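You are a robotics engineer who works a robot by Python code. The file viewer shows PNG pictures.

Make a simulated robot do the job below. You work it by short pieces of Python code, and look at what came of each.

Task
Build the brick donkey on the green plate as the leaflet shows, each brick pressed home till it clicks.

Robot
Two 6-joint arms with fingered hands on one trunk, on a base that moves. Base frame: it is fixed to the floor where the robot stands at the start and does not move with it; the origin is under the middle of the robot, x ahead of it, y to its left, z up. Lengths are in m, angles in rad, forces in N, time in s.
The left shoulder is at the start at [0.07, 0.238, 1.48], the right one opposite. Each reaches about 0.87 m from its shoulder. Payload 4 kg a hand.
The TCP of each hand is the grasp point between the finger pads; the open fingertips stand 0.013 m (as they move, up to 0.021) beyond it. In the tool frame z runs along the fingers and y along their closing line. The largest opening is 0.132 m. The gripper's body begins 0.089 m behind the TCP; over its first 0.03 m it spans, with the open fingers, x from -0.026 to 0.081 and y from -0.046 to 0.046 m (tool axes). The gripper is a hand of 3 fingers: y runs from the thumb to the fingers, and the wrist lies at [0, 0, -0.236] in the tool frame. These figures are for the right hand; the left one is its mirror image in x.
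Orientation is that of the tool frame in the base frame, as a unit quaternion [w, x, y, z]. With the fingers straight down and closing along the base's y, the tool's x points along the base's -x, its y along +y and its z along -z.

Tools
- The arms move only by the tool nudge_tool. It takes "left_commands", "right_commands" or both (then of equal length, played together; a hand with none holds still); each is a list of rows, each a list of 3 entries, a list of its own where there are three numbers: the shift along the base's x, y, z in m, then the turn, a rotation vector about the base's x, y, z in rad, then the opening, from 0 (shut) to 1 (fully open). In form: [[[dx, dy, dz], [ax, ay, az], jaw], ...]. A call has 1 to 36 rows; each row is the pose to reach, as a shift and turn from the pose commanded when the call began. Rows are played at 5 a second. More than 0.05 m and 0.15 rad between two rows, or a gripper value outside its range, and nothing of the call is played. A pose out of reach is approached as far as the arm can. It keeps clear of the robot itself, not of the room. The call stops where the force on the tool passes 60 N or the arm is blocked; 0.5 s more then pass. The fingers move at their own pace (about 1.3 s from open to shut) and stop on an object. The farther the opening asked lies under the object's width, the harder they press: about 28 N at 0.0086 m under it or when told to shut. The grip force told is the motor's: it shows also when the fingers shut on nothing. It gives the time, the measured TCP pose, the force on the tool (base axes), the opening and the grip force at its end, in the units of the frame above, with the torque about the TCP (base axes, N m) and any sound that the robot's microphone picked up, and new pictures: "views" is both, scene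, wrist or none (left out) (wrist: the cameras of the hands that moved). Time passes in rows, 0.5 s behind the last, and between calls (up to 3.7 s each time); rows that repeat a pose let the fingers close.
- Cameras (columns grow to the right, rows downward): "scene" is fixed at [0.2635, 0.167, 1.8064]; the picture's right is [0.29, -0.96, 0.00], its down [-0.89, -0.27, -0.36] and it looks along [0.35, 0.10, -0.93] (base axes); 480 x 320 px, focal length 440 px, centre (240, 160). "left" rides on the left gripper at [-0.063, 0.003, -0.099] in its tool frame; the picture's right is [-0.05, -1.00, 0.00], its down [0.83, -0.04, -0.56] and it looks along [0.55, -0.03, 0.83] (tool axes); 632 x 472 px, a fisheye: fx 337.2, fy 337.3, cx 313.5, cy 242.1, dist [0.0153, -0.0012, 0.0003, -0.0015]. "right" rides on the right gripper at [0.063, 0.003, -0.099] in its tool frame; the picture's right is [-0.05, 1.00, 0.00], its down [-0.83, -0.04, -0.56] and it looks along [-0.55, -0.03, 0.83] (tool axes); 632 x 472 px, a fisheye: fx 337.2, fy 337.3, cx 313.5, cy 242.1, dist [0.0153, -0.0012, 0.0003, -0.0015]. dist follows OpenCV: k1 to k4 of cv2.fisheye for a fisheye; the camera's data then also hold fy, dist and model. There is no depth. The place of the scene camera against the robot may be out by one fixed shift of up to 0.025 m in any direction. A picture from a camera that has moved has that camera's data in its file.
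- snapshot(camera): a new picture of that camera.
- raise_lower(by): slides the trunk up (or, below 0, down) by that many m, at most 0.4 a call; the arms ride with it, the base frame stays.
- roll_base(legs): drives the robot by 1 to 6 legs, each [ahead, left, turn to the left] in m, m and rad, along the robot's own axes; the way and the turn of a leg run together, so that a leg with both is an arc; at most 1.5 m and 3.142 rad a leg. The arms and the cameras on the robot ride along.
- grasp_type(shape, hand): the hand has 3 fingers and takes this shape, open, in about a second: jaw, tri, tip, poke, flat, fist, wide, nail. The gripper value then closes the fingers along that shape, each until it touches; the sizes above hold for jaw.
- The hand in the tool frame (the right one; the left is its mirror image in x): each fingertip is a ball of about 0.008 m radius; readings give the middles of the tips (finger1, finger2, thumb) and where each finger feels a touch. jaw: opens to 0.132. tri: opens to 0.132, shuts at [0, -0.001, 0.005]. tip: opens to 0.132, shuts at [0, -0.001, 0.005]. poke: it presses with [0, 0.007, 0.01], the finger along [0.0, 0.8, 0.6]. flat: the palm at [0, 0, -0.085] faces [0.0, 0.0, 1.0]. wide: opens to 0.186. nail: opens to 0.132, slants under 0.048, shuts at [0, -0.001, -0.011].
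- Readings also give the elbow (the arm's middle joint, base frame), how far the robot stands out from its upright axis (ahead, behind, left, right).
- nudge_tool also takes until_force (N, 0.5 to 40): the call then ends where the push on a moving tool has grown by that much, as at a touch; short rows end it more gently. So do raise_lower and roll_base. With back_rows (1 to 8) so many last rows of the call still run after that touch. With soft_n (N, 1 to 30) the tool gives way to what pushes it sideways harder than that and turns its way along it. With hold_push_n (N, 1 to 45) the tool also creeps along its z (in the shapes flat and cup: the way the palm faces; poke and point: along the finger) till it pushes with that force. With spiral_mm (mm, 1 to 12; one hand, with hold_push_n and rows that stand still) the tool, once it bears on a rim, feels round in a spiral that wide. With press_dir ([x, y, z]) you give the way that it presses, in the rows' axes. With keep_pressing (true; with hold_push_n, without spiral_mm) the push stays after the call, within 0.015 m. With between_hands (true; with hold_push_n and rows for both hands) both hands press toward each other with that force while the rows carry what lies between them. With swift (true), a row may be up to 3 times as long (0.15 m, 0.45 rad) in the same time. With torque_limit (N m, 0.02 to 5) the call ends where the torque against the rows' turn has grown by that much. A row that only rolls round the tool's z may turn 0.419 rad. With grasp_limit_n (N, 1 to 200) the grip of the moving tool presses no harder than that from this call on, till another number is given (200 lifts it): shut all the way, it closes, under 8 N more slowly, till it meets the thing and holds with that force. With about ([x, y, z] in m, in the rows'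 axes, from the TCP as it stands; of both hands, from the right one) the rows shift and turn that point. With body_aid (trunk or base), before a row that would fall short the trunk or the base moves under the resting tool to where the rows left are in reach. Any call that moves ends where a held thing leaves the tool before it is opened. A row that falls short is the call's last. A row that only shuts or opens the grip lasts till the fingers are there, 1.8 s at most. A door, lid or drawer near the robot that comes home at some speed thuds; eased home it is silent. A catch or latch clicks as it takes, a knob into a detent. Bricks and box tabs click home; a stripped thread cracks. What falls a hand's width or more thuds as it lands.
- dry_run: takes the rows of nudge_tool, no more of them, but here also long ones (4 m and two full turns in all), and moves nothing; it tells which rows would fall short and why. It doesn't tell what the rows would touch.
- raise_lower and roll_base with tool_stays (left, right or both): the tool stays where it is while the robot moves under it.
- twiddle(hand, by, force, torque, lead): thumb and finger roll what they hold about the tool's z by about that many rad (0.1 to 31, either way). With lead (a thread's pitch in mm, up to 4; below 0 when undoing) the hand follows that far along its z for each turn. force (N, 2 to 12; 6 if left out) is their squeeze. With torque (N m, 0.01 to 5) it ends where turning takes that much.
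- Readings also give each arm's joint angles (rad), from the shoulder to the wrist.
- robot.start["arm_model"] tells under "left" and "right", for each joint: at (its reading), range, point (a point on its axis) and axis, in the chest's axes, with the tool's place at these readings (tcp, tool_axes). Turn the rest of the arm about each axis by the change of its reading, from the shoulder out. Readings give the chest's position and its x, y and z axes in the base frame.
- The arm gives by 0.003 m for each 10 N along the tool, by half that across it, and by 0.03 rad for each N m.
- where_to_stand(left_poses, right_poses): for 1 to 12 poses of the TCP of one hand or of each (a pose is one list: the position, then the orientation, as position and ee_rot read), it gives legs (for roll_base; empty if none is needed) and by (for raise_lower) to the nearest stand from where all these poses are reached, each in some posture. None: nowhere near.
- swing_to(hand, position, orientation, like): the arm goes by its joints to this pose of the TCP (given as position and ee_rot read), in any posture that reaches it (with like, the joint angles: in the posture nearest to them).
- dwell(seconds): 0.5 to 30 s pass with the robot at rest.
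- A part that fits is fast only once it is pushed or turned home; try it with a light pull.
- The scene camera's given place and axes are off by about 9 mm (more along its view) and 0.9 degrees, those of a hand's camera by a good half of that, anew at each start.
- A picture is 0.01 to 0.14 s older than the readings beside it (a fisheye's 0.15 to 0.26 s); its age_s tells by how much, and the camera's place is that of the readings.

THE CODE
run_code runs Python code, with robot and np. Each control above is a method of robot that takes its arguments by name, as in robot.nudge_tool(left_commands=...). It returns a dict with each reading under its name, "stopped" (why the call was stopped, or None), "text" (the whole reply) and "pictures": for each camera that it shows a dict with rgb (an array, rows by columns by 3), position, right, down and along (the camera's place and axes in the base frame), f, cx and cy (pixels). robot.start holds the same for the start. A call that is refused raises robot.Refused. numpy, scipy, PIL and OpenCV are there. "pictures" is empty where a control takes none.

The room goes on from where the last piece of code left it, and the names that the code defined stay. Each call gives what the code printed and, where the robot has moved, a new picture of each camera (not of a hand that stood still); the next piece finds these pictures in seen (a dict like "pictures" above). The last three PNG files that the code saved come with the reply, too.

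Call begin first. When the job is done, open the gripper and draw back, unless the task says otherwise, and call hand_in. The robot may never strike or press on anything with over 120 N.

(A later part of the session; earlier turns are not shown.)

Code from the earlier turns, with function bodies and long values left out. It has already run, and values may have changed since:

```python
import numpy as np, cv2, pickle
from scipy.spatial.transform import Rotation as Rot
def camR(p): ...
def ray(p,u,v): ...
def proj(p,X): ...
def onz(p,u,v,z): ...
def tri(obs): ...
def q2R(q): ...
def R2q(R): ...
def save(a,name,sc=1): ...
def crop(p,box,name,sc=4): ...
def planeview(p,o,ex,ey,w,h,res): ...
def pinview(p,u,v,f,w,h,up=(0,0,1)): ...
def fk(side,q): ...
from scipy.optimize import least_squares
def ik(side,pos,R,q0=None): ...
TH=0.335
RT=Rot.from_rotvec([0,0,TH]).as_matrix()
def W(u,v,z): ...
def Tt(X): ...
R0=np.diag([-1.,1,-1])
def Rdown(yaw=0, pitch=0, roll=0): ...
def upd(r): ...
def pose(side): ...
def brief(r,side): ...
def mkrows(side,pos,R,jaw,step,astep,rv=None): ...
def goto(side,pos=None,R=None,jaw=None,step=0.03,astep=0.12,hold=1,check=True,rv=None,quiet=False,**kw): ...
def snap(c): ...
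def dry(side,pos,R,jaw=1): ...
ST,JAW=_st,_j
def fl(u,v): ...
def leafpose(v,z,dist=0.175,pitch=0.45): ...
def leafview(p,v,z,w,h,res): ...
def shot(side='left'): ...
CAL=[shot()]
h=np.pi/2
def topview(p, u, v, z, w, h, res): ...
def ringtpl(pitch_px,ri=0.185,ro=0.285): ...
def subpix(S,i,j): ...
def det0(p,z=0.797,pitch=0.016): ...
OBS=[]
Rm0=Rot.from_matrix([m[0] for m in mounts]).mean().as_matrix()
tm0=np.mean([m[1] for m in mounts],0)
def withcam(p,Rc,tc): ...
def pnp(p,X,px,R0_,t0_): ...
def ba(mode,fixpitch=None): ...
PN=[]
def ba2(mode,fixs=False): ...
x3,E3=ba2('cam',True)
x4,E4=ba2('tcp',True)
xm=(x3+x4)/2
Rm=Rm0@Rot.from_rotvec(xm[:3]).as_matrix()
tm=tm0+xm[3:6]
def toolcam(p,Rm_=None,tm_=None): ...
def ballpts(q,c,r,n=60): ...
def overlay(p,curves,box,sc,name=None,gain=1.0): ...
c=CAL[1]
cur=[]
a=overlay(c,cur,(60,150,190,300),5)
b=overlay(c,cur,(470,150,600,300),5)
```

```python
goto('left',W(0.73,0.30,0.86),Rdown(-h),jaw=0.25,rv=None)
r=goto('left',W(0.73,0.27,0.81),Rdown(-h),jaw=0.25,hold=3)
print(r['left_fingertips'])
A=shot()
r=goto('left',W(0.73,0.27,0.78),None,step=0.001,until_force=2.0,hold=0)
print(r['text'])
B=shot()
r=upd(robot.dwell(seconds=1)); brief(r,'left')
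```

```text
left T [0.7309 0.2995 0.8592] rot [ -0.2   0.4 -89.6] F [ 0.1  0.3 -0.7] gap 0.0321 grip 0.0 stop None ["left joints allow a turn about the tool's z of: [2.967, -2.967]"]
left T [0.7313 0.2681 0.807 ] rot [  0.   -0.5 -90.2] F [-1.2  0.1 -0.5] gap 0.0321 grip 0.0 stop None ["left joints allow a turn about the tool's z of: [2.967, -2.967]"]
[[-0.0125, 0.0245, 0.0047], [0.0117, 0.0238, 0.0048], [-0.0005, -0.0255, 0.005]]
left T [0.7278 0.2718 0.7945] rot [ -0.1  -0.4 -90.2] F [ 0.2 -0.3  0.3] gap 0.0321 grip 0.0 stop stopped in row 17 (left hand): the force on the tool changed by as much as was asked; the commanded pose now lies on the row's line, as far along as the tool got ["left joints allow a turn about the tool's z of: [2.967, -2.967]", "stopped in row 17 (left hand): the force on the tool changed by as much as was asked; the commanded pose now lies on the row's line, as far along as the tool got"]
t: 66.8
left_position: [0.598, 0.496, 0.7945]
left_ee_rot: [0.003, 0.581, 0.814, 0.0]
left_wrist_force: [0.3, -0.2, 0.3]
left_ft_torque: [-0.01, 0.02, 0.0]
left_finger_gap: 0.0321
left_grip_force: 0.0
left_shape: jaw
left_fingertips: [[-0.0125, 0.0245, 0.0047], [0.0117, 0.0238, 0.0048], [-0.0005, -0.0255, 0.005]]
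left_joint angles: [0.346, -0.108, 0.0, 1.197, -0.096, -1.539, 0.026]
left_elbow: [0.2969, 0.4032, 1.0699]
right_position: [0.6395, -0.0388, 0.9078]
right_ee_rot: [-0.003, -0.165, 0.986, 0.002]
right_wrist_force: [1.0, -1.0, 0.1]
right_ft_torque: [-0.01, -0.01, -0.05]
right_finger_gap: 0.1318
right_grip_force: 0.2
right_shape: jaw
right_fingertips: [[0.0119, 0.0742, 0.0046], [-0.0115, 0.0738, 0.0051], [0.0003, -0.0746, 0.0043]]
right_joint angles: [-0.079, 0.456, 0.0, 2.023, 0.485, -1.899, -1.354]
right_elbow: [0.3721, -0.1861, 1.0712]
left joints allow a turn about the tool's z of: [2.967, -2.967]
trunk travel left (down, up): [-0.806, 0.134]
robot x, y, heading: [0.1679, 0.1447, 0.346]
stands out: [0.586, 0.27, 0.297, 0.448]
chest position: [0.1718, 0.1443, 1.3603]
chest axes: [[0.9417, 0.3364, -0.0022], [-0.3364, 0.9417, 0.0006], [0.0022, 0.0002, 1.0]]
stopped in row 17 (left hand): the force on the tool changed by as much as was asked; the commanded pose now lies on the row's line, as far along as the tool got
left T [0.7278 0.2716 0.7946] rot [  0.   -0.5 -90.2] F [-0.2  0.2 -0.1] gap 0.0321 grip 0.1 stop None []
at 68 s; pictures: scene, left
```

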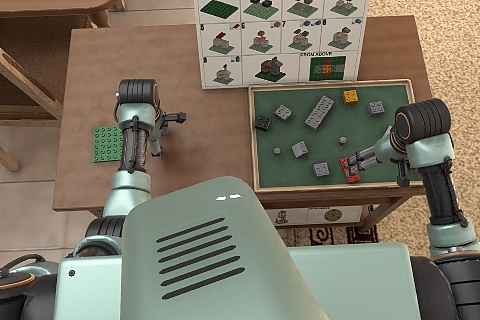

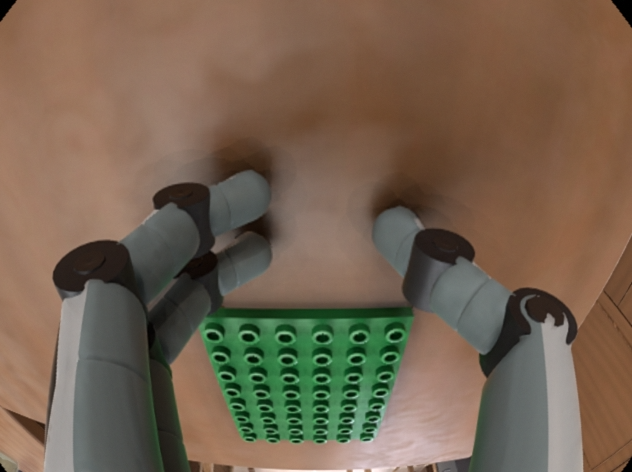

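```python
tm=np.array([-0.0586,0.0064,-0.0893])
vis = r'''
PIT=0.016; BH=0.0192; PH=0.0064; SH=0.0034
def toolpose(p):
    # tool pose in the table frame, mean of the two noisy readings
    R1=camR(p)@Rm0.T; t1=p['position']-R1@tm0
    R=Rot.from_matrix([R1,q2R(p['tq'])]).mean().as_matrix()
    return RT.T@R, Tt((t1+p['tp'])/2)
def Tcam(p):
    R,t=toolpose(p); return withcam(p,R@Rm,t+R@tm)
def Rz(a): return Rot.from_rotvec([0,0,a]).as_matrix()
def rv(R): return np.degrees(Rot.from_matrix(R).as_rotvec())
def grid(nx,ny,z): return np.array([[(i-(nx-1)/2)*PIT,(j-(ny-1)/2)*PIT,z] for i in range(nx) for j in range(ny)])
def boxedges(a,b,z0,z1):
    c=[(-a,-b),(a,-b),(a,b),(-a,b)]; E=[]
    for i in range(4):
        p,q=c[i],c[(i+1)%4]
        E+=[((*p,z0),(*q,z0)),((*p,z1),(*q,z1)),((*p,z0),(*p,z1))]
    return E
def slopeedges(n):
    # x across (2 studs), y along; studs at the +y end
    a=PIT-0.0001; b=n*PIT/2-0.0001; lip=0.0034
    prof=[(b,0),(b,BH),(b-PIT,BH),(-b,lip),(-b,0)]; E=[]
    for i,(y,z) in enumerate(prof):
        y2,z2=prof[(i+1)%5]
        E+=[((-a,y,z),(a,y,z)),((-a,y,z),(-a,y2,z2)),((a,y,z),(a,y2,z2))]
    return E
def mk(nx,ny,hh): return dict(studs=grid(nx,ny,hh+SH),edges=boxedges(nx*PIT/2-.0001,ny*PIT/2-.0001,0,hh),h=hh)
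M={'plate':dict(studs=grid(6,8,SH),edges=boxedges(.048,.064,-PH,0),h=0),'b22':mk(2,2,BH),'b26':mk(2,6,BH),'p42':mk(4,2,PH),
   's2':dict(studs=np.array([[-.008,.008,BH+SH],[.008,.008,BH+SH]]),edges=slopeedges(2),h=BH),
   's3':dict(studs=np.array([[-.008,.016,BH+SH],[.008,.016,BH+SH]]),edges=slopeedges(3),h=BH),
   'rnd':dict(studs=np.array([[0,0,BH+SH]]),edges=[],h=BH,circ=[(0.0079,BH),(0.0079,0.0)])}
RES=0.0002; TPL=ringtpl(PIT/RES)
def studobs(q,R,t,studs,rad=0.002,ch=None):
    out=[]; n=TPL.shape[0]//2; k=int(rad/RES)+1; w=(2*(n+k)+1)*RES+1e-9
    for s_ in studs:
        c=R@s_+t; px=proj(q,c)
        if not(12<px[0]<620 and 12<px[1]<460): out.append([0,0,-1,0]); continue
        im=planeview(q,c,R[:,0],R[:,1],w,w,RES).astype(np.float32)
        g=np.log((im.max(-1) if ch is None else im[...,ch])+10)
        S=cv2.matchTemplate(g,TPL,cv2.TM_CCORR)
        i,j=np.unravel_index(S.argmax(),S.shape)
        if min(i,j)==0 or max(i,j)==S.shape[0]-1: out.append([0,0,-1,0]); continue
        x,y=subpix(S,i,j); c2=c+R[:,0]*(x-k)*RES+R[:,1]*(y-k)*RES
        col=im[i:i+2*n+1,j:j+2*n+1][TPL>0].mean(0)
        out.append([*proj(q,c2),S[i,j],col[1]/max(col[0],col[2],1)])
    return np.array(out)
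def fitpose(q,X,px,R,t,sr=(1,1,1),st=(1,1,1),Rp=None,tp=None,sig=0.15):
    Rp=R if Rp is None else Rp; tp=t if tp is None else tp
    def f(x):
        Rn=Rot.from_rotvec(x[:3]).as_matrix()@R; tn=t+x[3:]
        e=(proj(q,X@Rn.T+tn)-px).ravel()/sig
        e=np.sign(e)*np.sqrt(2*2*(np.sqrt(1+e*e/2)-1))
        return np.r_[e,Rot.from_matrix(Rn@Rp.T).as_rotvec()/sr,(tn-tp)/st]
    r=least_squares(f,np.zeros(6),x_scale=[1,1,1,.05,.05,.05],diff_step=None)
    Rn=Rot.from_rotvec(r.x[:3]).as_matrix()@R; tn=t+r.x[3:]
    return Rn,tn,np.linalg.norm(proj(q,X@Rn.T+tn)-px,axis=1)
def fitpart(q,m,R,t,rads=(0.004,0.0015,0.001),thr=0.06,green=False,**kw):
    Rp,tp=R,t
    for rad in rads:
        o=studobs(q,R,t,m['studs'],rad); ok=o[:,2]>thr
        if green: ok&=o[:,3]>1.2
        if ok.sum()==0: return R,t,dict(n=0,rms=9,o=o)
        R,t,e=fitpose(q,m['studs'][ok],o[ok,:2],R,t,Rp=Rp,tp=tp,**kw)
        if ok.sum()>6:
            ok[np.where(ok)[0][e>max(0.45,2.5*np.median(e))]]=False
            R,t,e=fitpose(q,m['studs'][ok],o[ok,:2],R,t,Rp=Rp,tp=tp,**kw)
    return R,t,dict(n=int(ok.sum()),rms=round(float(np.sqrt(np.mean(e**2))),2),o=o,ok=ok)
def curves(q,m,R,t,col=(255,0,0),studs=True):
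    out=[]; s_=np.linspace(0,1,12)[:,None]; th=np.linspace(0,2*np.pi,40)
    for a,b in m['edges']: out.append((proj(q,(np.array(a)*(1-s_)+np.array(b)*s_)@R.T+t),col))
    if studs:
        for c in m['studs']: out.append((proj(q,(c+0.0047*np.c_[np.cos(th),np.sin(th),0*th])@R.T+t),col))
    for r_,z in m.get('circ',[]): out.append((proj(q,np.c_[r_*np.cos(th),r_*np.sin(th),z+0*th]@R.T+t),col))
    return out
def tview(q,u,v,z,w,hh,res): return planeview(q,[u,v,z],[0,-1,0],[-1,0,0],w,hh,res)
'''
exec(vis)
PL=[Rz(np.radians(2.9)),np.array([0.7295,0.3806,0.7874])]
goto('left',W(0.728,0.272,0.83),None,step=0.01)
goto('left',W(0.73,0.35,0.83),Rdown(-h),hold=3)
p=shot(); q=Tcam(p)
R,t,inf=fitpart(q,M['plate'],*PL,green=True); print(np.round(t,4),np.round(rv(R),2),inf['n'],inf['rms'])
overlay(q,curves(q,M['plate'],R,t),(150,60,480,380),4,'a.png');
for c in CAL[:5]:
    R,t,inf=fitpart(Tcam(c),M['plate'],*PL,green=True); print(np.round(t,4),np.round(rv(R),2),inf['n'],inf['rms'])
```

```text
left T [0.728  0.2714 0.8306] rot [  0.   -0.5 -90.2] F [-0.6 -0.5 -0.3] gap 0.0321 grip 0.0 stop None ["left joints allow a turn about the tool's z of: [2.967, -2.967]"]
left T [0.7319 0.3492 0.8289] rot [ -0.4  -0.1 -89.7] F [ 0.2 -0.1  0.9] gap 0.0321 grip 0.1 stop None ["left joints allow a turn about the tool's z of: [2.967, -2.967]"]
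[0.7288 0.3793 0.7869] [ 0.09 -0.01  2.92] 43 0.17
[0.7288 0.3812 0.7875] [-0.11  0.13  2.89] 48 0.13
[0.7297 0.3806 0.7869] [0.13 0.1  2.89] 48 0.14
[0.7294 0.3805 0.7868] [-0.13 -0.    2.9 ] 46 0.16
[0.7301 0.38   0.787 ] [0.13 0.14 2.84] 48 0.1
[0.73   0.3795 0.7865] [0.02 0.08 2.87] 48 0.13
at 70 s; pictures: scene, left, a.png
```

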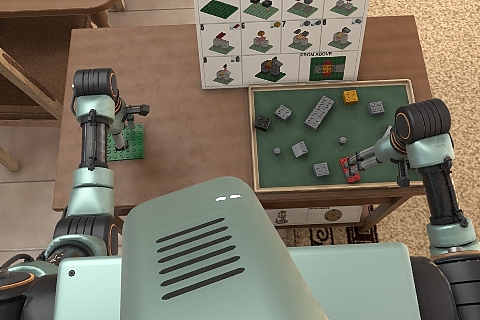

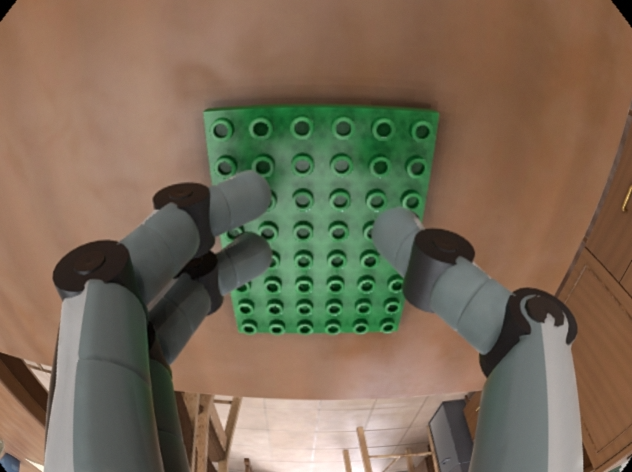

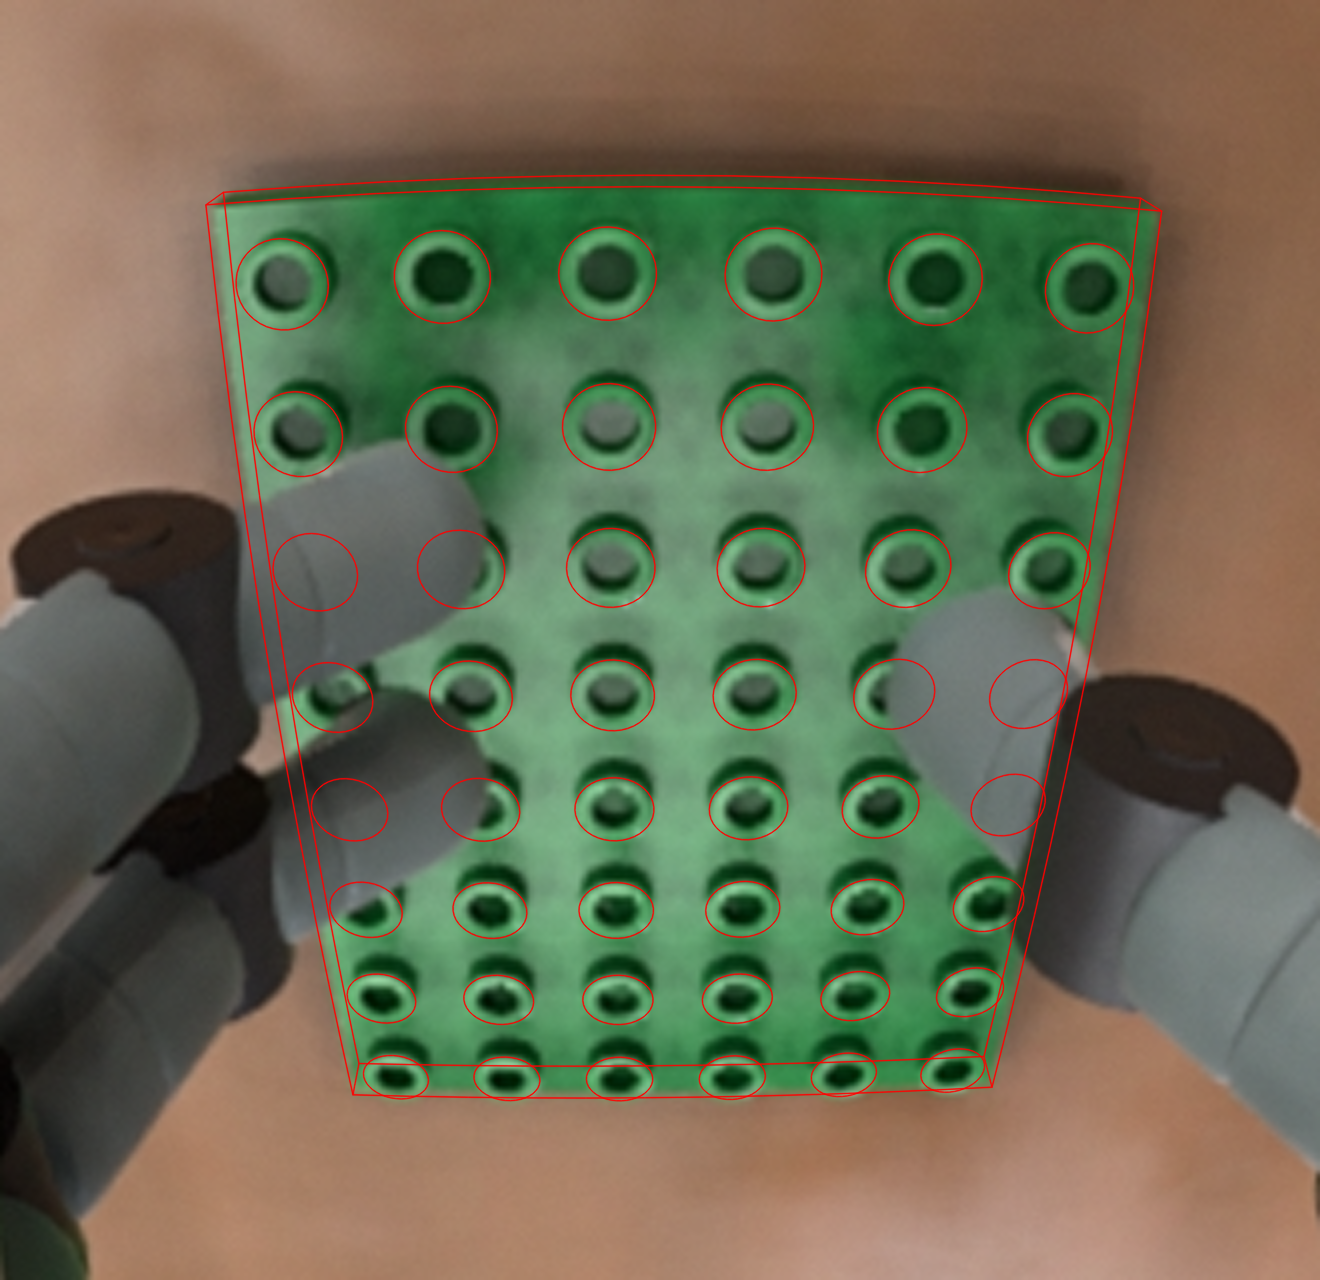

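```python
PL=[Rz(np.radians(2.88)),np.array([0.7296,0.3802,0.7870])]
q=Tcam(B); R,t,inf=fitpart(q,M['plate'],*PL,green=True); print(np.round(t,4),np.round(rv(R),2),inf['n'],inf['rms'])
th=np.linspace(0,2*np.pi,40)
cur=curves(q,M['plate'],R,t)+[(proj(q,(c-[0,0,SH]+0.0047*np.c_[np.cos(th),np.sin(th),0*th])@R.T+t),(0,0,255)) for c in M['plate']['studs'][[16,17,24,25,32,40]]]
overlay(q,cur,(270,295,430,400),8,'a.png')
def base_to(v,u=0.205,head=TH):
    x,y,hd=ST['r']['robot x, y, heading']; d=W(u,v,0)[:2]-[x,y]
    a=d@[np.cos(hd),np.sin(hd)]; l=d@[-np.sin(hd),np.cos(hd)]
    r=upd(robot.roll_base(legs=[[float(a),float(l),float(head-hd) if abs(head-hd)>0.02 else 0.0]]))
    x,y,hd=r['robot x, y, heading']; print('base',np.round(Tt([x,y,0])[:2],3),hd,r['stopped'],'L',np.round(Tt(r['left_position']),3),'gap',r['left_finger_gap'])
    return r
goto('left',W(0.68,0.36,0.92),Rdown(-h),jaw=1.0)
base_to(-0.40)
```

```text
[0.7297 0.3806 0.7868] [0.19 0.13 2.93] 47 0.11
left T [0.6803 0.3611 0.9212] rot [  0.    0.1 -90.2] F [ 0.8 -0.5 -0.4] gap 0.1319 grip 0.2 stop None ["left joints allow a turn about the tool's z of: [2.967, -2.967]"]
base [ 0.204 -0.409] 0.344 None L [ 0.677 -0.126  0.923] gap 0.1319
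at 75 s; pictures: scene, right, left, a.png
```

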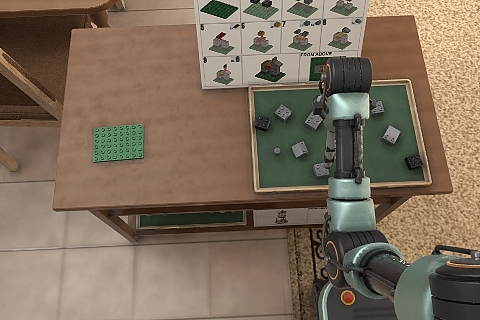

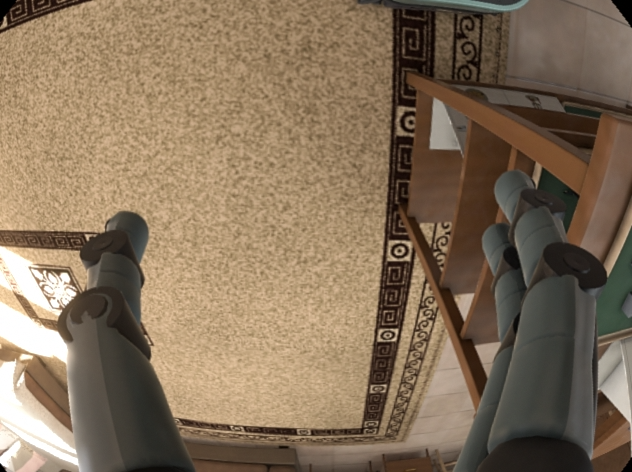

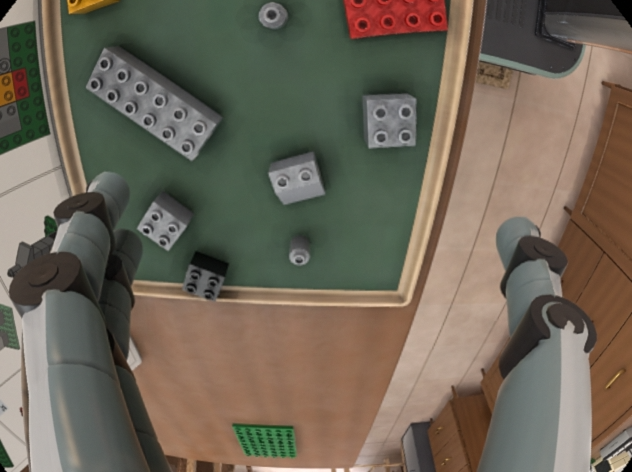

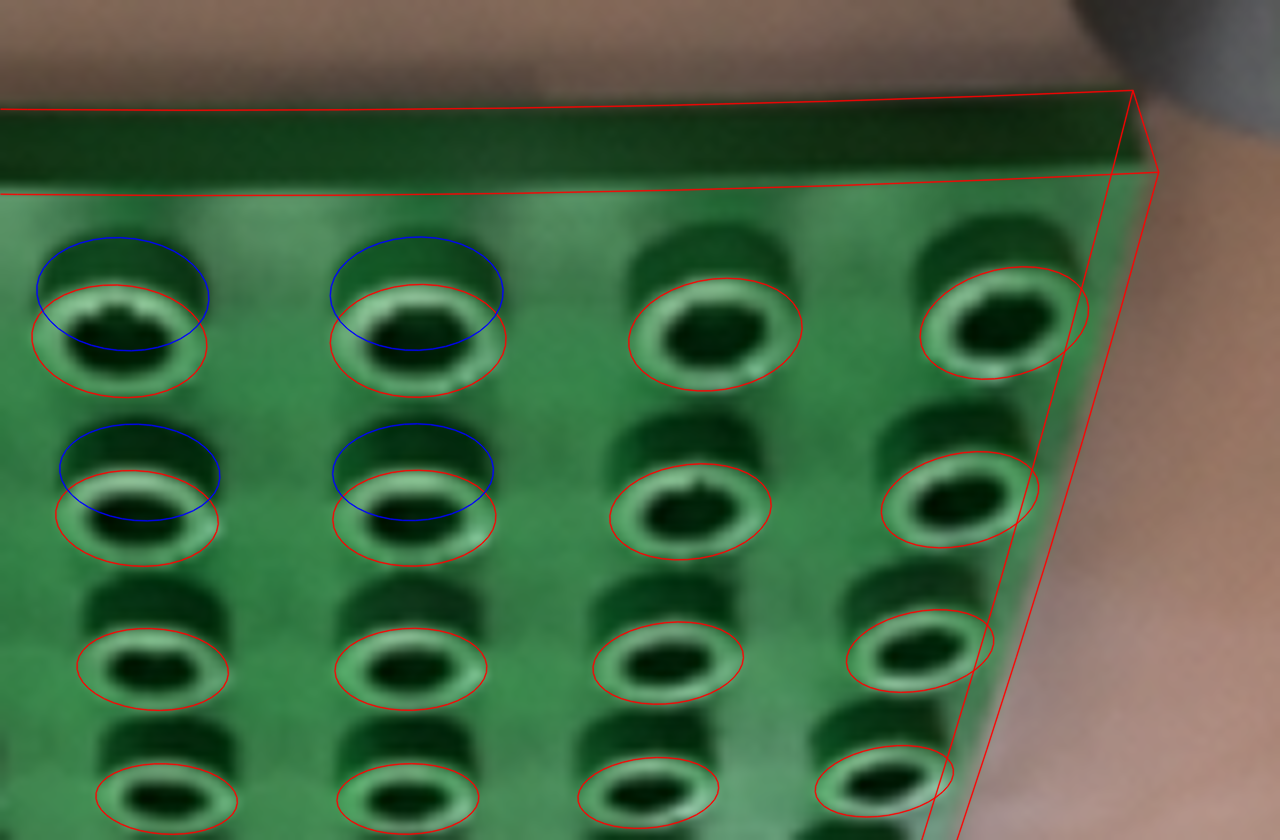

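```python
vis=vis.replace('SH=0.0034','SH=0.0040'); exec(vis); PL[1][2]=0.7864
S1=shot()
goto('left',W(0.72,-0.08,0.90),Rdown(-np.pi),hold=3); S2=shot()
goto('left',W(0.72,-0.20,0.90),Rdown(-np.pi),hold=3); S3=shot()
def gridimg(q,u,v,z,w,hh,res,step=0.02):
    im=tview(q,u,v,z,w,hh,res).copy()
    for uu in np.arange(np.ceil((u-hh/2)/step)*step,u+hh/2,step):
        y=int((u+hh/2-uu)/res); cv2.line(im,(0,y),(12,y),(255,255,0),1); cv2.putText(im,'%.2f'%uu,(14,y+4),0,0.4,(255,255,0),1)
    for vv in np.arange(np.ceil((v-w/2)/step)*step,v+w/2,step):
        x=int((v+w/2-vv)/res); cv2.line(im,(x,0),(x,12),(255,255,0),1); cv2.putText(im,'%.2f'%vv,(x-16,24),0,0.4,(255,255,0),1)
    return im
save(gridimg(Tcam(S2),0.74,-0.18,0.806,0.52,0.36,0.0004),'a.png')
save(gridimg(Tcam(S3),0.74,-0.18,0.806,0.52,0.36,0.0004),'b.png')
```

```text
left T [ 0.7196 -0.0792  0.8984] rot [4.000e-01 1.000e-01 1.799e+02] F [-0.3 -0.5 -0.4] gap 0.1319 grip 0.1 stop None ["left joints allow a turn about the tool's z of: [1.396, -4.538]"]
left T [ 0.7208 -0.2014  0.8983] rot [ -0.2   0.  179.9] F [-0.2  0.6 -0.1] gap 0.1319 grip 0.1 stop None ["left joints allow a turn about the tool's z of: [1.396, -4.538]"]
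at 81 s; pictures: scene, left, a.png, b.png
```

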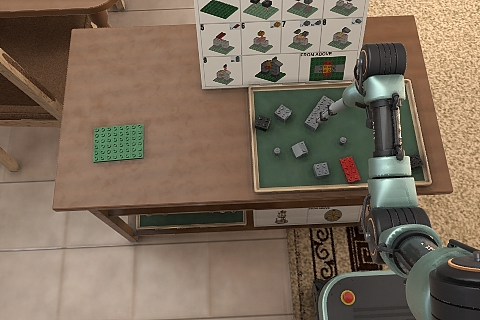

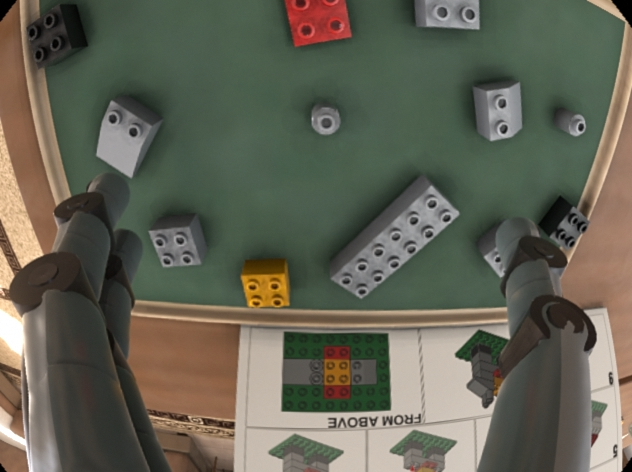

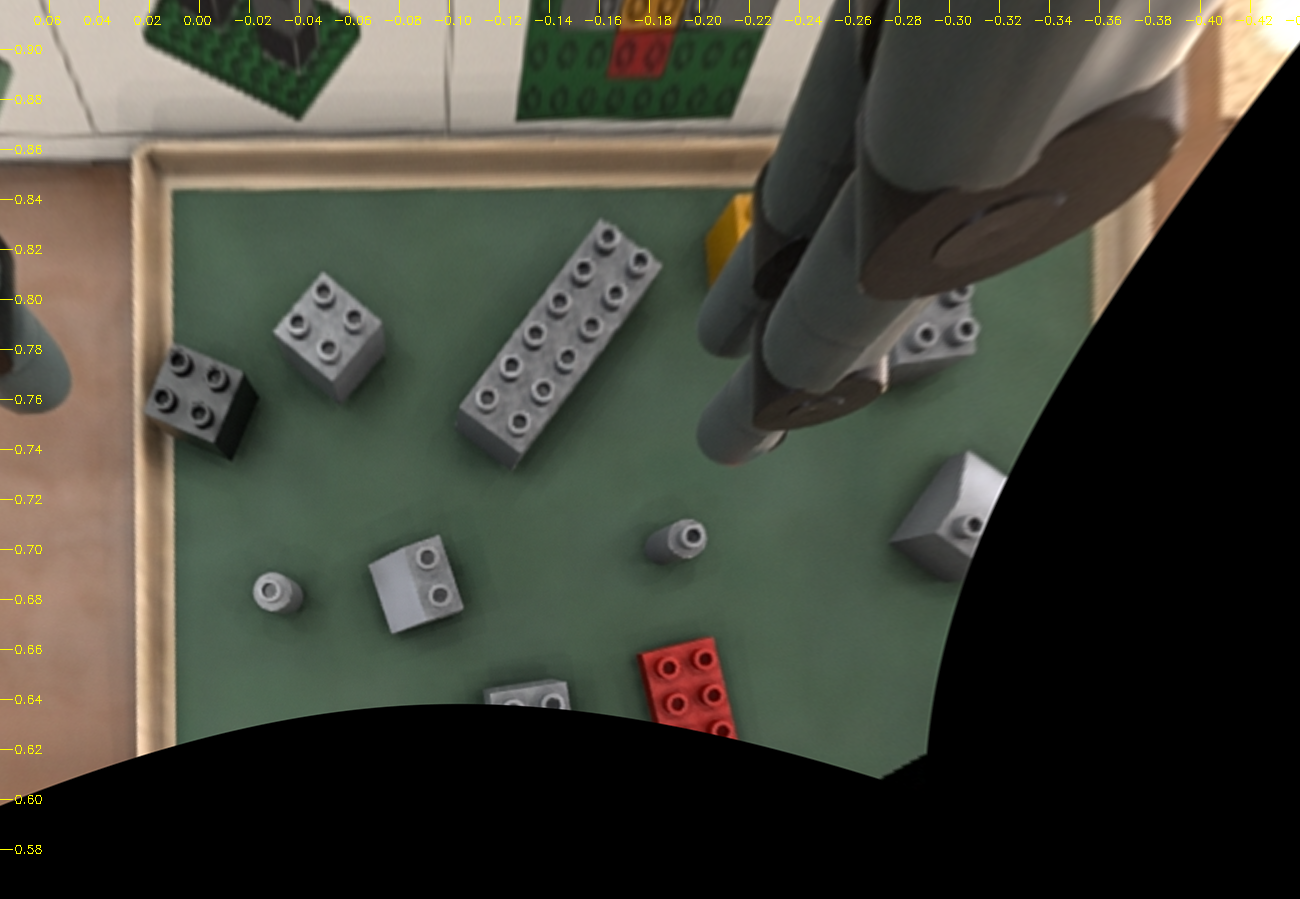

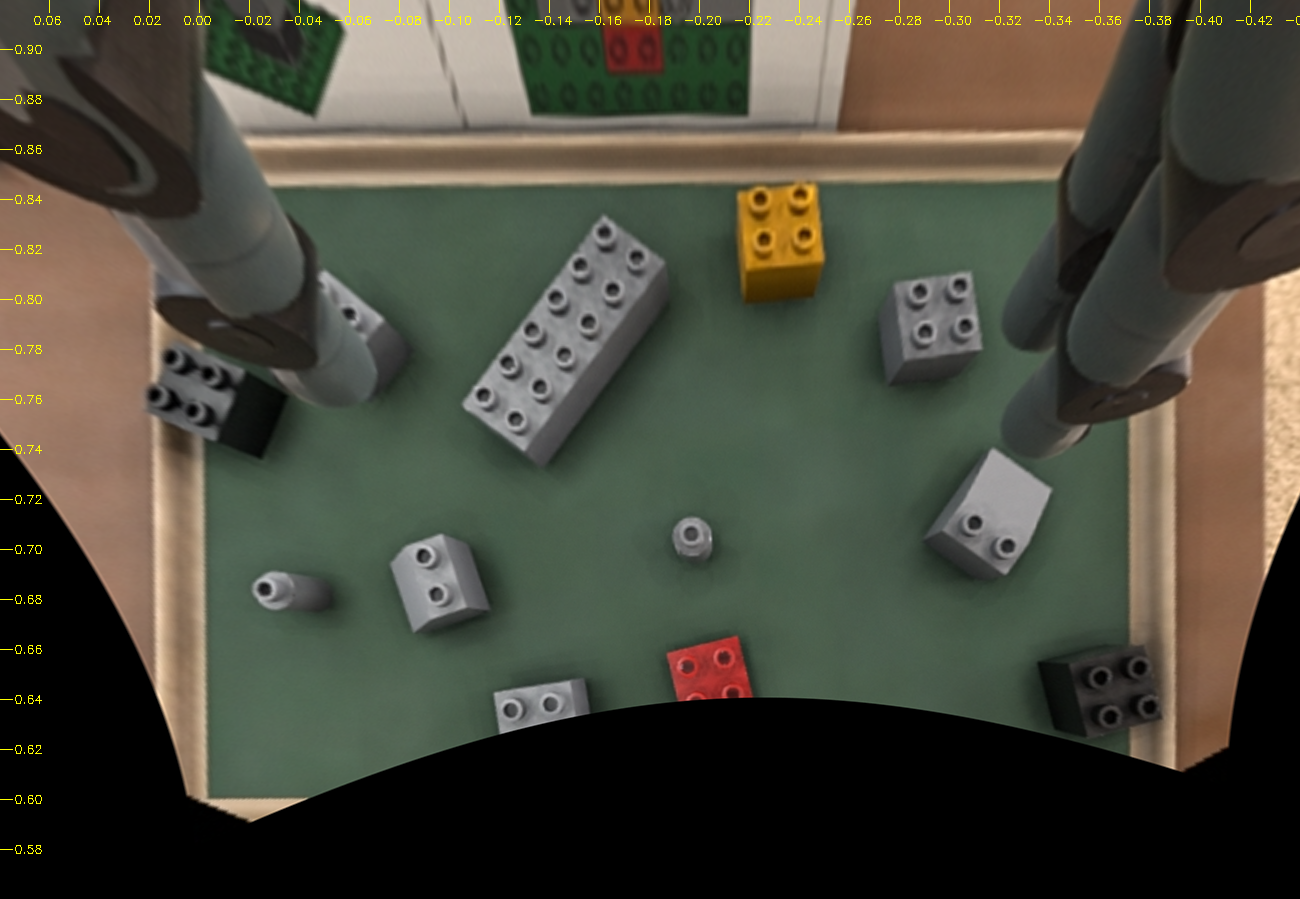

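```python
def uv(x,y): return np.array([0.92-y*0.0004,0.08-x*0.0004])
ZT=0.785
def init(pa,pb,loc_mid,z=ZT):
    a,b=uv(*pa),uv(*pb); d=b-a; yaw=np.arctan2(d[1],d[0]); R=Rz(yaw)
    return [R,np.r_[(a+b)/2,z]-R@np.array([*loc_mid,0])]
BR={}
# pa->pb is local +x
BR['blackL']=['b22',*init((164,399),(180,361),(0,0.008))]
BR['greyA']=['b22',*init((297,323),(323,292),(0,0.008))]
BR['long']=['b26',*init((520,422),(487,398),(0,0.040))]
BR['s2']=['s2',*init((427,557),(439,595),(0,0.008))]
BR['rnd1']=['rnd',np.eye(3),np.r_[uv(269,591),ZT]]
BR['rnd2']=['rnd',np.eye(3),np.r_[uv(692,535),ZT]]
BR['yellow']=['b22',*init((764,240),(760,200),(0,0.008))]
BR['greyB']=['b22',*init((925,332),(919,293),(0,0.008))]
BR['s3']=['s3',*init((1007,546),(973,524),(0,0.016))]
BR['blackR']=['b22',*init((1106,717),(1097,678),(0,0.008))]
BR['greyC']=['b22',*init((516,748),(511,709),(0,0.008))]
BR['red']=['p42',*init((688,700),(679,661),(0.016,0.008))]
for nm,(m,R,t) in BR.items():
    for S_ in (S1,S2,S3):
        q=Tcam(S_); R1,t1,inf=fitpart(q,M[m],R,t,sr=(.002,.002,.2),st=(.01,.01,.002))
        if inf['n']==len(M[m]['studs']): print(nm,np.round(t1,4),np.round(rv(R1),1),inf['n'],inf['rms'],np.round(inf['o'][:,2].mean(),2))
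q=Tcam(S3); cur=sum([curves(q,M[m],R,t) for m,R,t in BR.values()],[])
overlay(q,cur,(0,0,632,340),2,'a.png');
```

```text
blackL [0.7644 0.0009 0.7865] [ -0.    0.  -23.3] 4 0.09 0.14
blackL [0.7648 0.0045 0.7833] [ -0.   -0.  -23.4] 4 0.08 0.23
blackL [0.7647 0.0042 0.7852] [ -0.   -0.  -22.7] 4 0.18 0.19
greyA [ 0.7913 -0.0529  0.7854] [  0.   -0.  -40.2] 4 0.06 0.18
greyA [ 0.7909 -0.0506  0.7845] [  0.    0.  -40.1] 4 0.06 0.18
long [ 0.7876 -0.1475  0.7842] [ 0.1 -0.  52.9] 12 0.1 0.23
long [ 0.7875 -0.1452  0.7838] [-0.  -0.  53.1] 12 0.1 0.2
long [ 0.7879 -0.1448  0.7851] [-0.  -0.  53.2] 12 0.11 0.2
s2 [ 0.6865 -0.0881  0.7854] [   0.     0.  -162.1] 2 0.02 0.13
s2 [ 0.6869 -0.0859  0.7833] [  -0.     0.  -161.5] 2 0.06 0.19
s2 [ 0.6871 -0.0856  0.7846] [  -0.    -0.  -161.5] 2 0.02 0.23
rnd1 [ 0.6838 -0.0296  0.7849] [0. 0. 0.] 1 0.0 0.15
rnd1 [ 0.6837 -0.0282  0.785 ] [0. 0. 0.] 1 0.0 0.16
rnd1 [ 0.684 -0.028  0.785] [0. 0. 0.] 1 0.0 0.27
rnd2 [ 0.7049 -0.1994  0.785 ] [ 0. -0. -0.] 1 0.0 0.21
rnd2 [ 0.7051 -0.1961  0.785 ] [-0. -0.  0.] 1 0.0 0.27
rnd2 [ 0.7059 -0.1967  0.785 ] [-0. -0.  0.] 1 0.0 0.19
yellow [ 0.8302 -0.2326  0.7859] [ 0.  -0.   5.6] 4 0.08 0.13
greyB [ 0.7944 -0.2958  0.7855] [-0. -0.  8.] 4 0.04 0.21
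s3 [ 0.7188 -0.3247  0.7846] [ 0.  -0.  54.7] 2 0.02 0.24
blackR [ 0.6432 -0.3687  0.7842] [ 0.  -0.  14.3] 4 0.08 0.34
greyC [ 0.6284 -0.1369  0.7853] [-0.  -0.   8.4] 4 0.05 0.19
at 81 s; pictures: a.png
```

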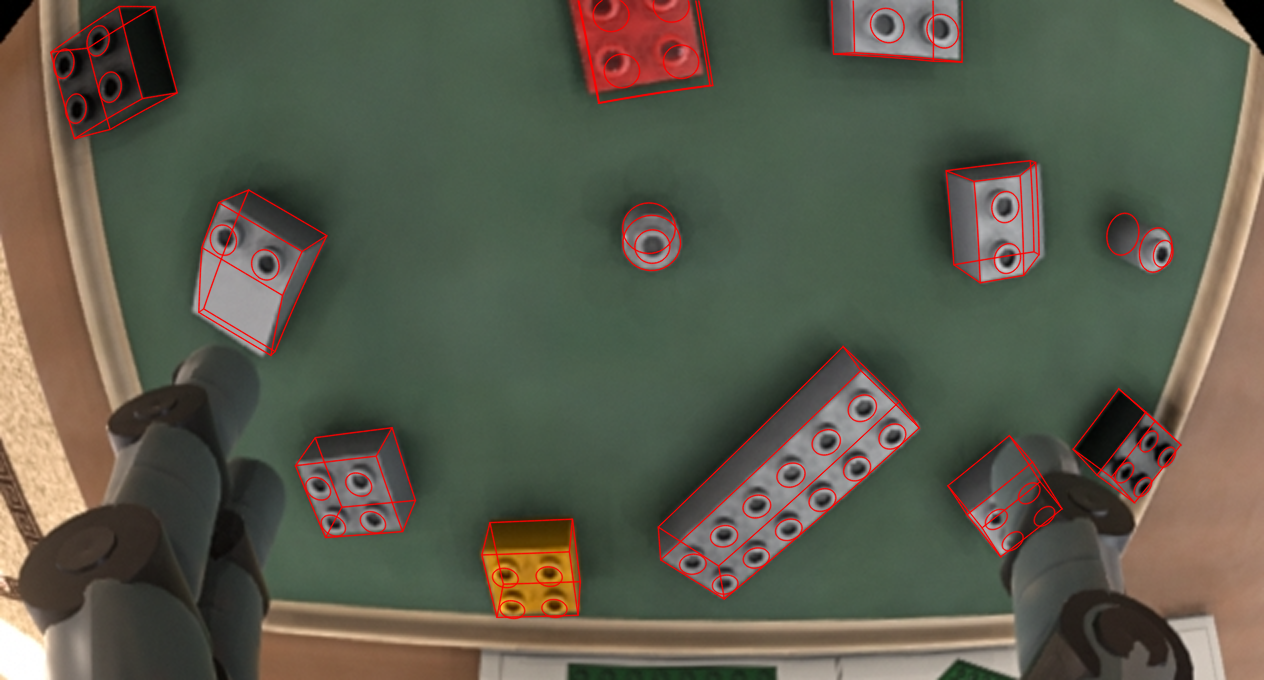

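```python
for nm,(m,R,t) in BR.items():
    for S_ in (S3,S2,S1):
        q=Tcam(S_); R1,t1,inf=fitpart(q,M[m],R,t,sr=(.002,.002,.2),st=(.01,.01,.0005))
        if inf['n']==len(M[m]['studs']): BR[nm]=[m,R1,t1]; break
def yawof(R): return np.arctan2(R[1,0],R[0,0])
def gap2jaw(g): return float(np.clip((g+0.0012)/0.133,0,1))
m,R,t=BR['blackL']
goto('left',W(t[0],t[1],0.86),Rdown(yawof(R)-h),hold=1)
for sh in ('tri','tip','nail','jaw'):
    upd(robot.grasp_type(shape=sh,hand='left'))
    for g in (0.044,0.032,0.016):
        r=goto('left',None,None,jaw=gap2jaw(g),hold=2,quiet=True,check=False); print(sh,g,r['left_finger_gap'],r['left_fingertips'])
r=goto('left',W(t[0],t[1],0.835),Rdown(yawof(R)-h),jaw=gap2jaw(0.042),hold=3)
p=shot(); q=Tcam(p)
R1,t1,inf=fitpart(q,M[m],R,t); print(np.round(t1,4),np.round(rv(R1),1),inf['n'],inf['rms'])
overlay(q,curves(q,M[m],R1,t1),(160,40,480,300),4,'a.png',1.3);
```

```text
left T [0.7636 0.0054 0.8625] rot [  -0.    -0.3 -112.5] F [-0.1 -1.1  0.7] gap 0.1319 grip 0.0 stop None ["left joints allow a turn about the tool's z of: [2.443, -3.491]"]
tri 0.044 0.0439 [[-0.0118, 0.0301, 0.0049], [0.0121, 0.0303, 0.0046], [0.0003, -0.0311, 0.0042]]
tri 0.032 0.032 [[-0.0127, 0.024, 0.0062], [0.0112, 0.0238, 0.0056], [0.0004, -0.0263, 0.0042]]
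tri 0.016 0.0164 [[-0.0116, 0.0165, 0.0058], [0.0119, 0.0172, 0.0069], [0.0001, -0.0159, 0.0041]]
tip 0.044 0.0438 [[-0.0124, 0.03, 0.0049], [0.0123, 0.0308, 0.0058], [-0.0005, -0.0315, 0.0038]]
tip 0.032 0.0311 [[-0.0121, 0.0237, 0.0049], [0.0113, 0.0243, 0.005], [0.0002, -0.0252, 0.0036]]
tip 0.016 0.0149 [[-0.0118, 0.0158, 0.0053], [0.0118, 0.0154, 0.0048], [-0.0007, -0.0178, 0.0041]]
nail 0.044 0.0427 [[-0.0118, 0.03, -0.0111], [0.0119, 0.0303, -0.0109], [-0.0001, -0.0321, -0.0123]]
nail 0.032 0.0328 [[-0.0123, 0.0247, -0.0116], [0.0117, 0.024, -0.0115], [0.0001, -0.0256, -0.0121]]
nail 0.016 0.0167 [[-0.0122, 0.0161, -0.0115], [0.0117, 0.016, -0.0111], [0.0001, -0.0176, -0.0124]]
jaw 0.044 0.0449 [[-0.0121, 0.0307, 0.005], [0.0117, 0.0299, 0.0055], [0.0001, -0.0324, 0.0041]]
jaw 0.032 0.0324 [[-0.0122, 0.0233, 0.0052], [0.0119, 0.0235, 0.0051], [0.0002, -0.0249, 0.003]]
jaw 0.016 0.0161 [[-0.0126, 0.0162, 0.0057], [0.0122, 0.0153, 0.0054], [0.0008, -0.0177, 0.0041]]
left T [0.7642 0.0049 0.8342] rot [ 1.000e-01 -3.000e-01 -1.128e+02] F [ 0.3  0.5 -0.4] gap 0.0418 grip 0.1 stop None ["left joints allow a turn about the tool's z of: [2.269, -3.491]"]
[0.7628 0.0048 0.7843] [ -1.6   0.9 -23.1] 4 0.07
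at 108 s; pictures: scene, left, a.png
```

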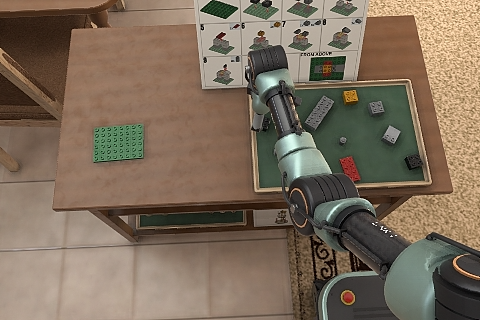

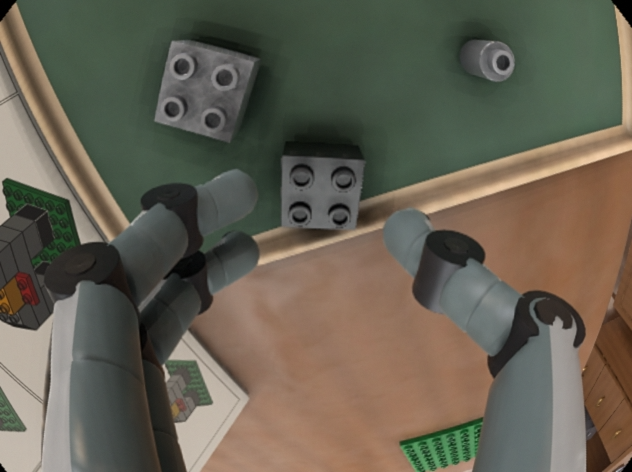

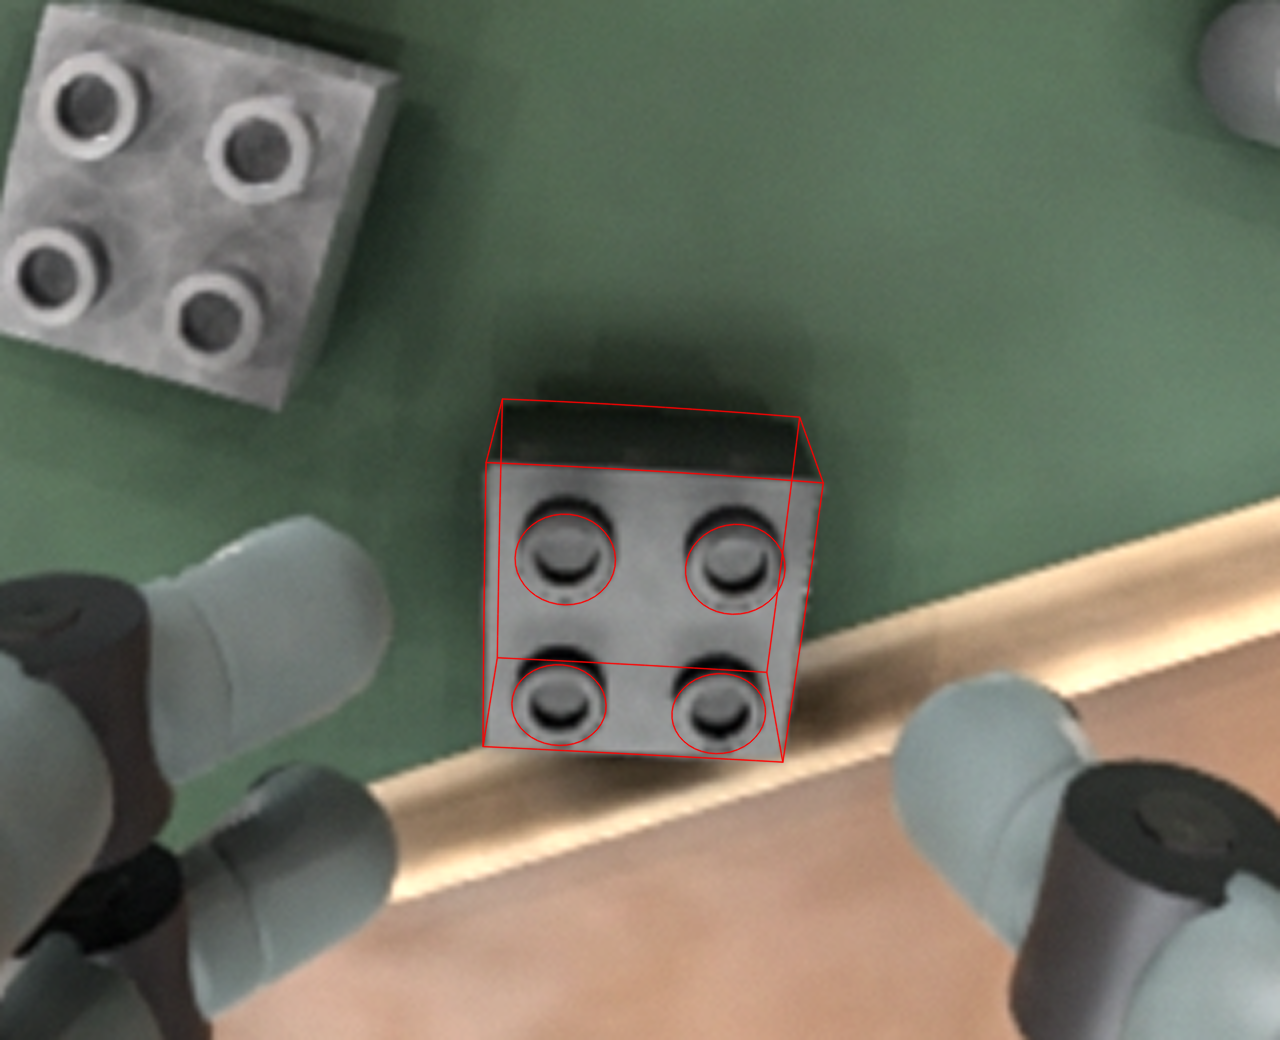

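```python
ctl = r'''
def rel(d=(0,0,0),r_=(0,0,0),jaw=None,step=0.02,astep=0.12,hold=2,quiet=False,side='left',n=None,**kw):
    # relative move in the table frame
    d=RT@np.array(d,float); r_=RT@np.array(r_,float); jaw=JAW[side] if jaw is None else jaw
    if n is None: n=int(max(1,np.ceil(np.linalg.norm(d)/step),np.ceil(np.linalg.norm(r_)/astep)))
    rows=[[list(map(float,d*i/n)),list(map(float,r_*i/n)),float(jaw)] for i in range(1,n+1)]
    rows+=[rows[-1]]*hold
    r=upd(robot.nudge_tool(**{side+'_commands':rows},**kw)); JAW[side]=jaw
    if not quiet: brief(r,side)
    return r
def brief(r,side='left'):
    p,R=np.array(r[side+'_position']),q2R(r[side+'_ee_rot'])
    ex=[l for l in r['text'].split('\n') if not any(l.startswith(k) for k in ('left_position','left_ee_rot','left_wrist_force','left_ft_torque','left_finger_gap','left_grip_force','left_shape','left_fingertips','left_joint','left_elbow','right_','t:','trunk travel','robot x','stands out','chest ','left joints allow','right joints allow'))]
    print(side,'T',np.round(Tt(p),4),'F',np.round(Tt(r[side+'_wrist_force']),1),'M',np.round(Tt(r[side+'_ft_torque']),2),'gap',r[side+'_finger_gap'],'grip',r[side+'_grip_force'],ex)
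HALF={'b22':(.016,.016,BH+.002),'b26':(.016,.048,BH+.002),'p42':(.032,.016,PH+.002),'s2':(.016,.016,BH+.002),'s3':(.016,.024,BH+.002),'rnd':(.007,.007,BH+.002)}
def clearance(Rt,tt,gap,skip=()):
    out={}
    pts=[]
    for x,sg in ((-.012,1),(.012,1),(0,-1)):
        for k in (0,.5,1): pts.append([x,sg*(gap/2+.0085+k*0.022),0.0047-k*0.012])
    pts=np.array(pts)@Rt.T+tt
    for nm,(m,R,t) in BR.items():
        if nm in skip: continue
        a,b,hh=HALF[m]; l=(pts-t)@R-[0,0,hh/2]
        d=np.linalg.norm(np.maximum(np.abs(l)-[a,b,hh/2],0),axis=1).min()-0.008
        if d<0.012: out[nm]=round(d*1000,1)
    return out
def Rtool(yaw): return Rz(yaw)@R0
'''
exec(ctl)
R1,t1,inf=fitpart(q,M['b22'],R,t,sr=(.002,.002,.2)); print(np.round(t1,4),np.round(rv(R1),1),inf['n'],inf['rms'])
Ra,ta,inf=fitpart(q,M['b22'],*BR['greyA'][1:],sr=(.002,.002,.2)); print(np.round(ta,4),np.round(rv(Ra),1),inf['n'],inf['rms'])
BR['greyA'][1:]=[Ra,ta]
for g in (0.038,0.042):
    for off in (0,0.001,0.002):
        print(g,off,clearance(Rtool(yawof(R1)-h),t1+R1@[-0.001,off,0.019],g,skip=['blackL']))
```

```text
[0.7633 0.0057 0.7836] [ -0.    0.  -23.3] 4 0.22
[ 0.7898 -0.0496  0.7841] [  0.    0.  -40.1] 4 0.06
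0.038 0 {'greyA': np.float64(0.7)}
0.038 0.001 {'greyA': np.float64(1.6)}
0.038 0.002 {'greyA': np.float64(2.6)}
0.042 0 {'greyA': np.float64(1.2)}
0.042 0.001 {'greyA': np.float64(2.2)}
0.042 0.002 {'greyA': np.float64(3.1)}
at 108 s; pictures: none, as the robot has not moved
```

```python
def look(nm,flat=True,p=None):
    p=p or shot(); q=Tcam(p); m,R,t=BR[nm]
    kw=dict(sr=(.003,.003,.2),st=(.01,.01,.0007)) if flat else {}
    if flat: t=np.r_[t[:2],ZT]
    R1,t1,inf=fitpart(q,M[m],R,t,**kw)
    print(nm,np.round(t1,4),np.round(rv(R1),1),inf['n'],inf['rms'])
    if inf['n']>=min(3,len(M[m]['studs'])): BR[nm][1:]=[R1,t1]
    return p,q,R1,t1
def approach(nm,dyaw,off,above,move=True):
    p,q,R1,t1=look(nm); Rt,tt=toolpose(p)
    Rg=Rtool(yawof(R1)+dyaw); tg=t1+Rz(yawof(R1))@np.array(off)+[0,0,above]
    d=tg-tt; r_=Rot.from_matrix(Rg@Rt.T).as_rotvec()
    print('  delta mm',np.round(d*1000,1),'deg',np.round(np.degrees(r_),1))
    if move: rel(d,r_,step=0.01,hold=3,quiet=True)
    return d,r_
ZT=0.784
BR['blackL'][1:]=[R1,t1]
rel(jaw=gap2jaw(0.039),quiet=True)
OFF=[-0.0005,0.001,0.019]
approach('blackL',-h,OFF,0.018)
d,r_=approach('blackL',-h,OFF,0.016)
rel((0,0,-0.016),step=0.002,until_force=3,hold=2)
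d,r_=approach('blackL',-h,OFF,0.0,move=False)
```

```text
blackL [0.7646 0.0057 0.7834] [ -0.1   0.  -23.2] 4 0.16
  delta mm [  0.4   1.4 -14.2] deg [ 0.1  0.1 -0.5]
blackL [0.765  0.0057 0.7838] [ -0.2   0.  -23.2] 4 0.14
  delta mm [-0.4  0.  -1.7] deg [ 0.1 -0.5 -0.1]
left T [0.7665 0.0072 0.8012] F [-0.9 -0.   0.5] M [-0.   -0.04  0.04] gap 0.0394 grip 0.0 ['left_mean force: [0.06, 0.13, -0.19]']
blackL [0.7647 0.0049 0.7833] [ -0.3   0.1 -23. ] 4 0.1
  delta mm [-1.5 -1.6  1.1] deg [ 0.2 -0.   0.1]
at 113 s; pictures: scene, left
```

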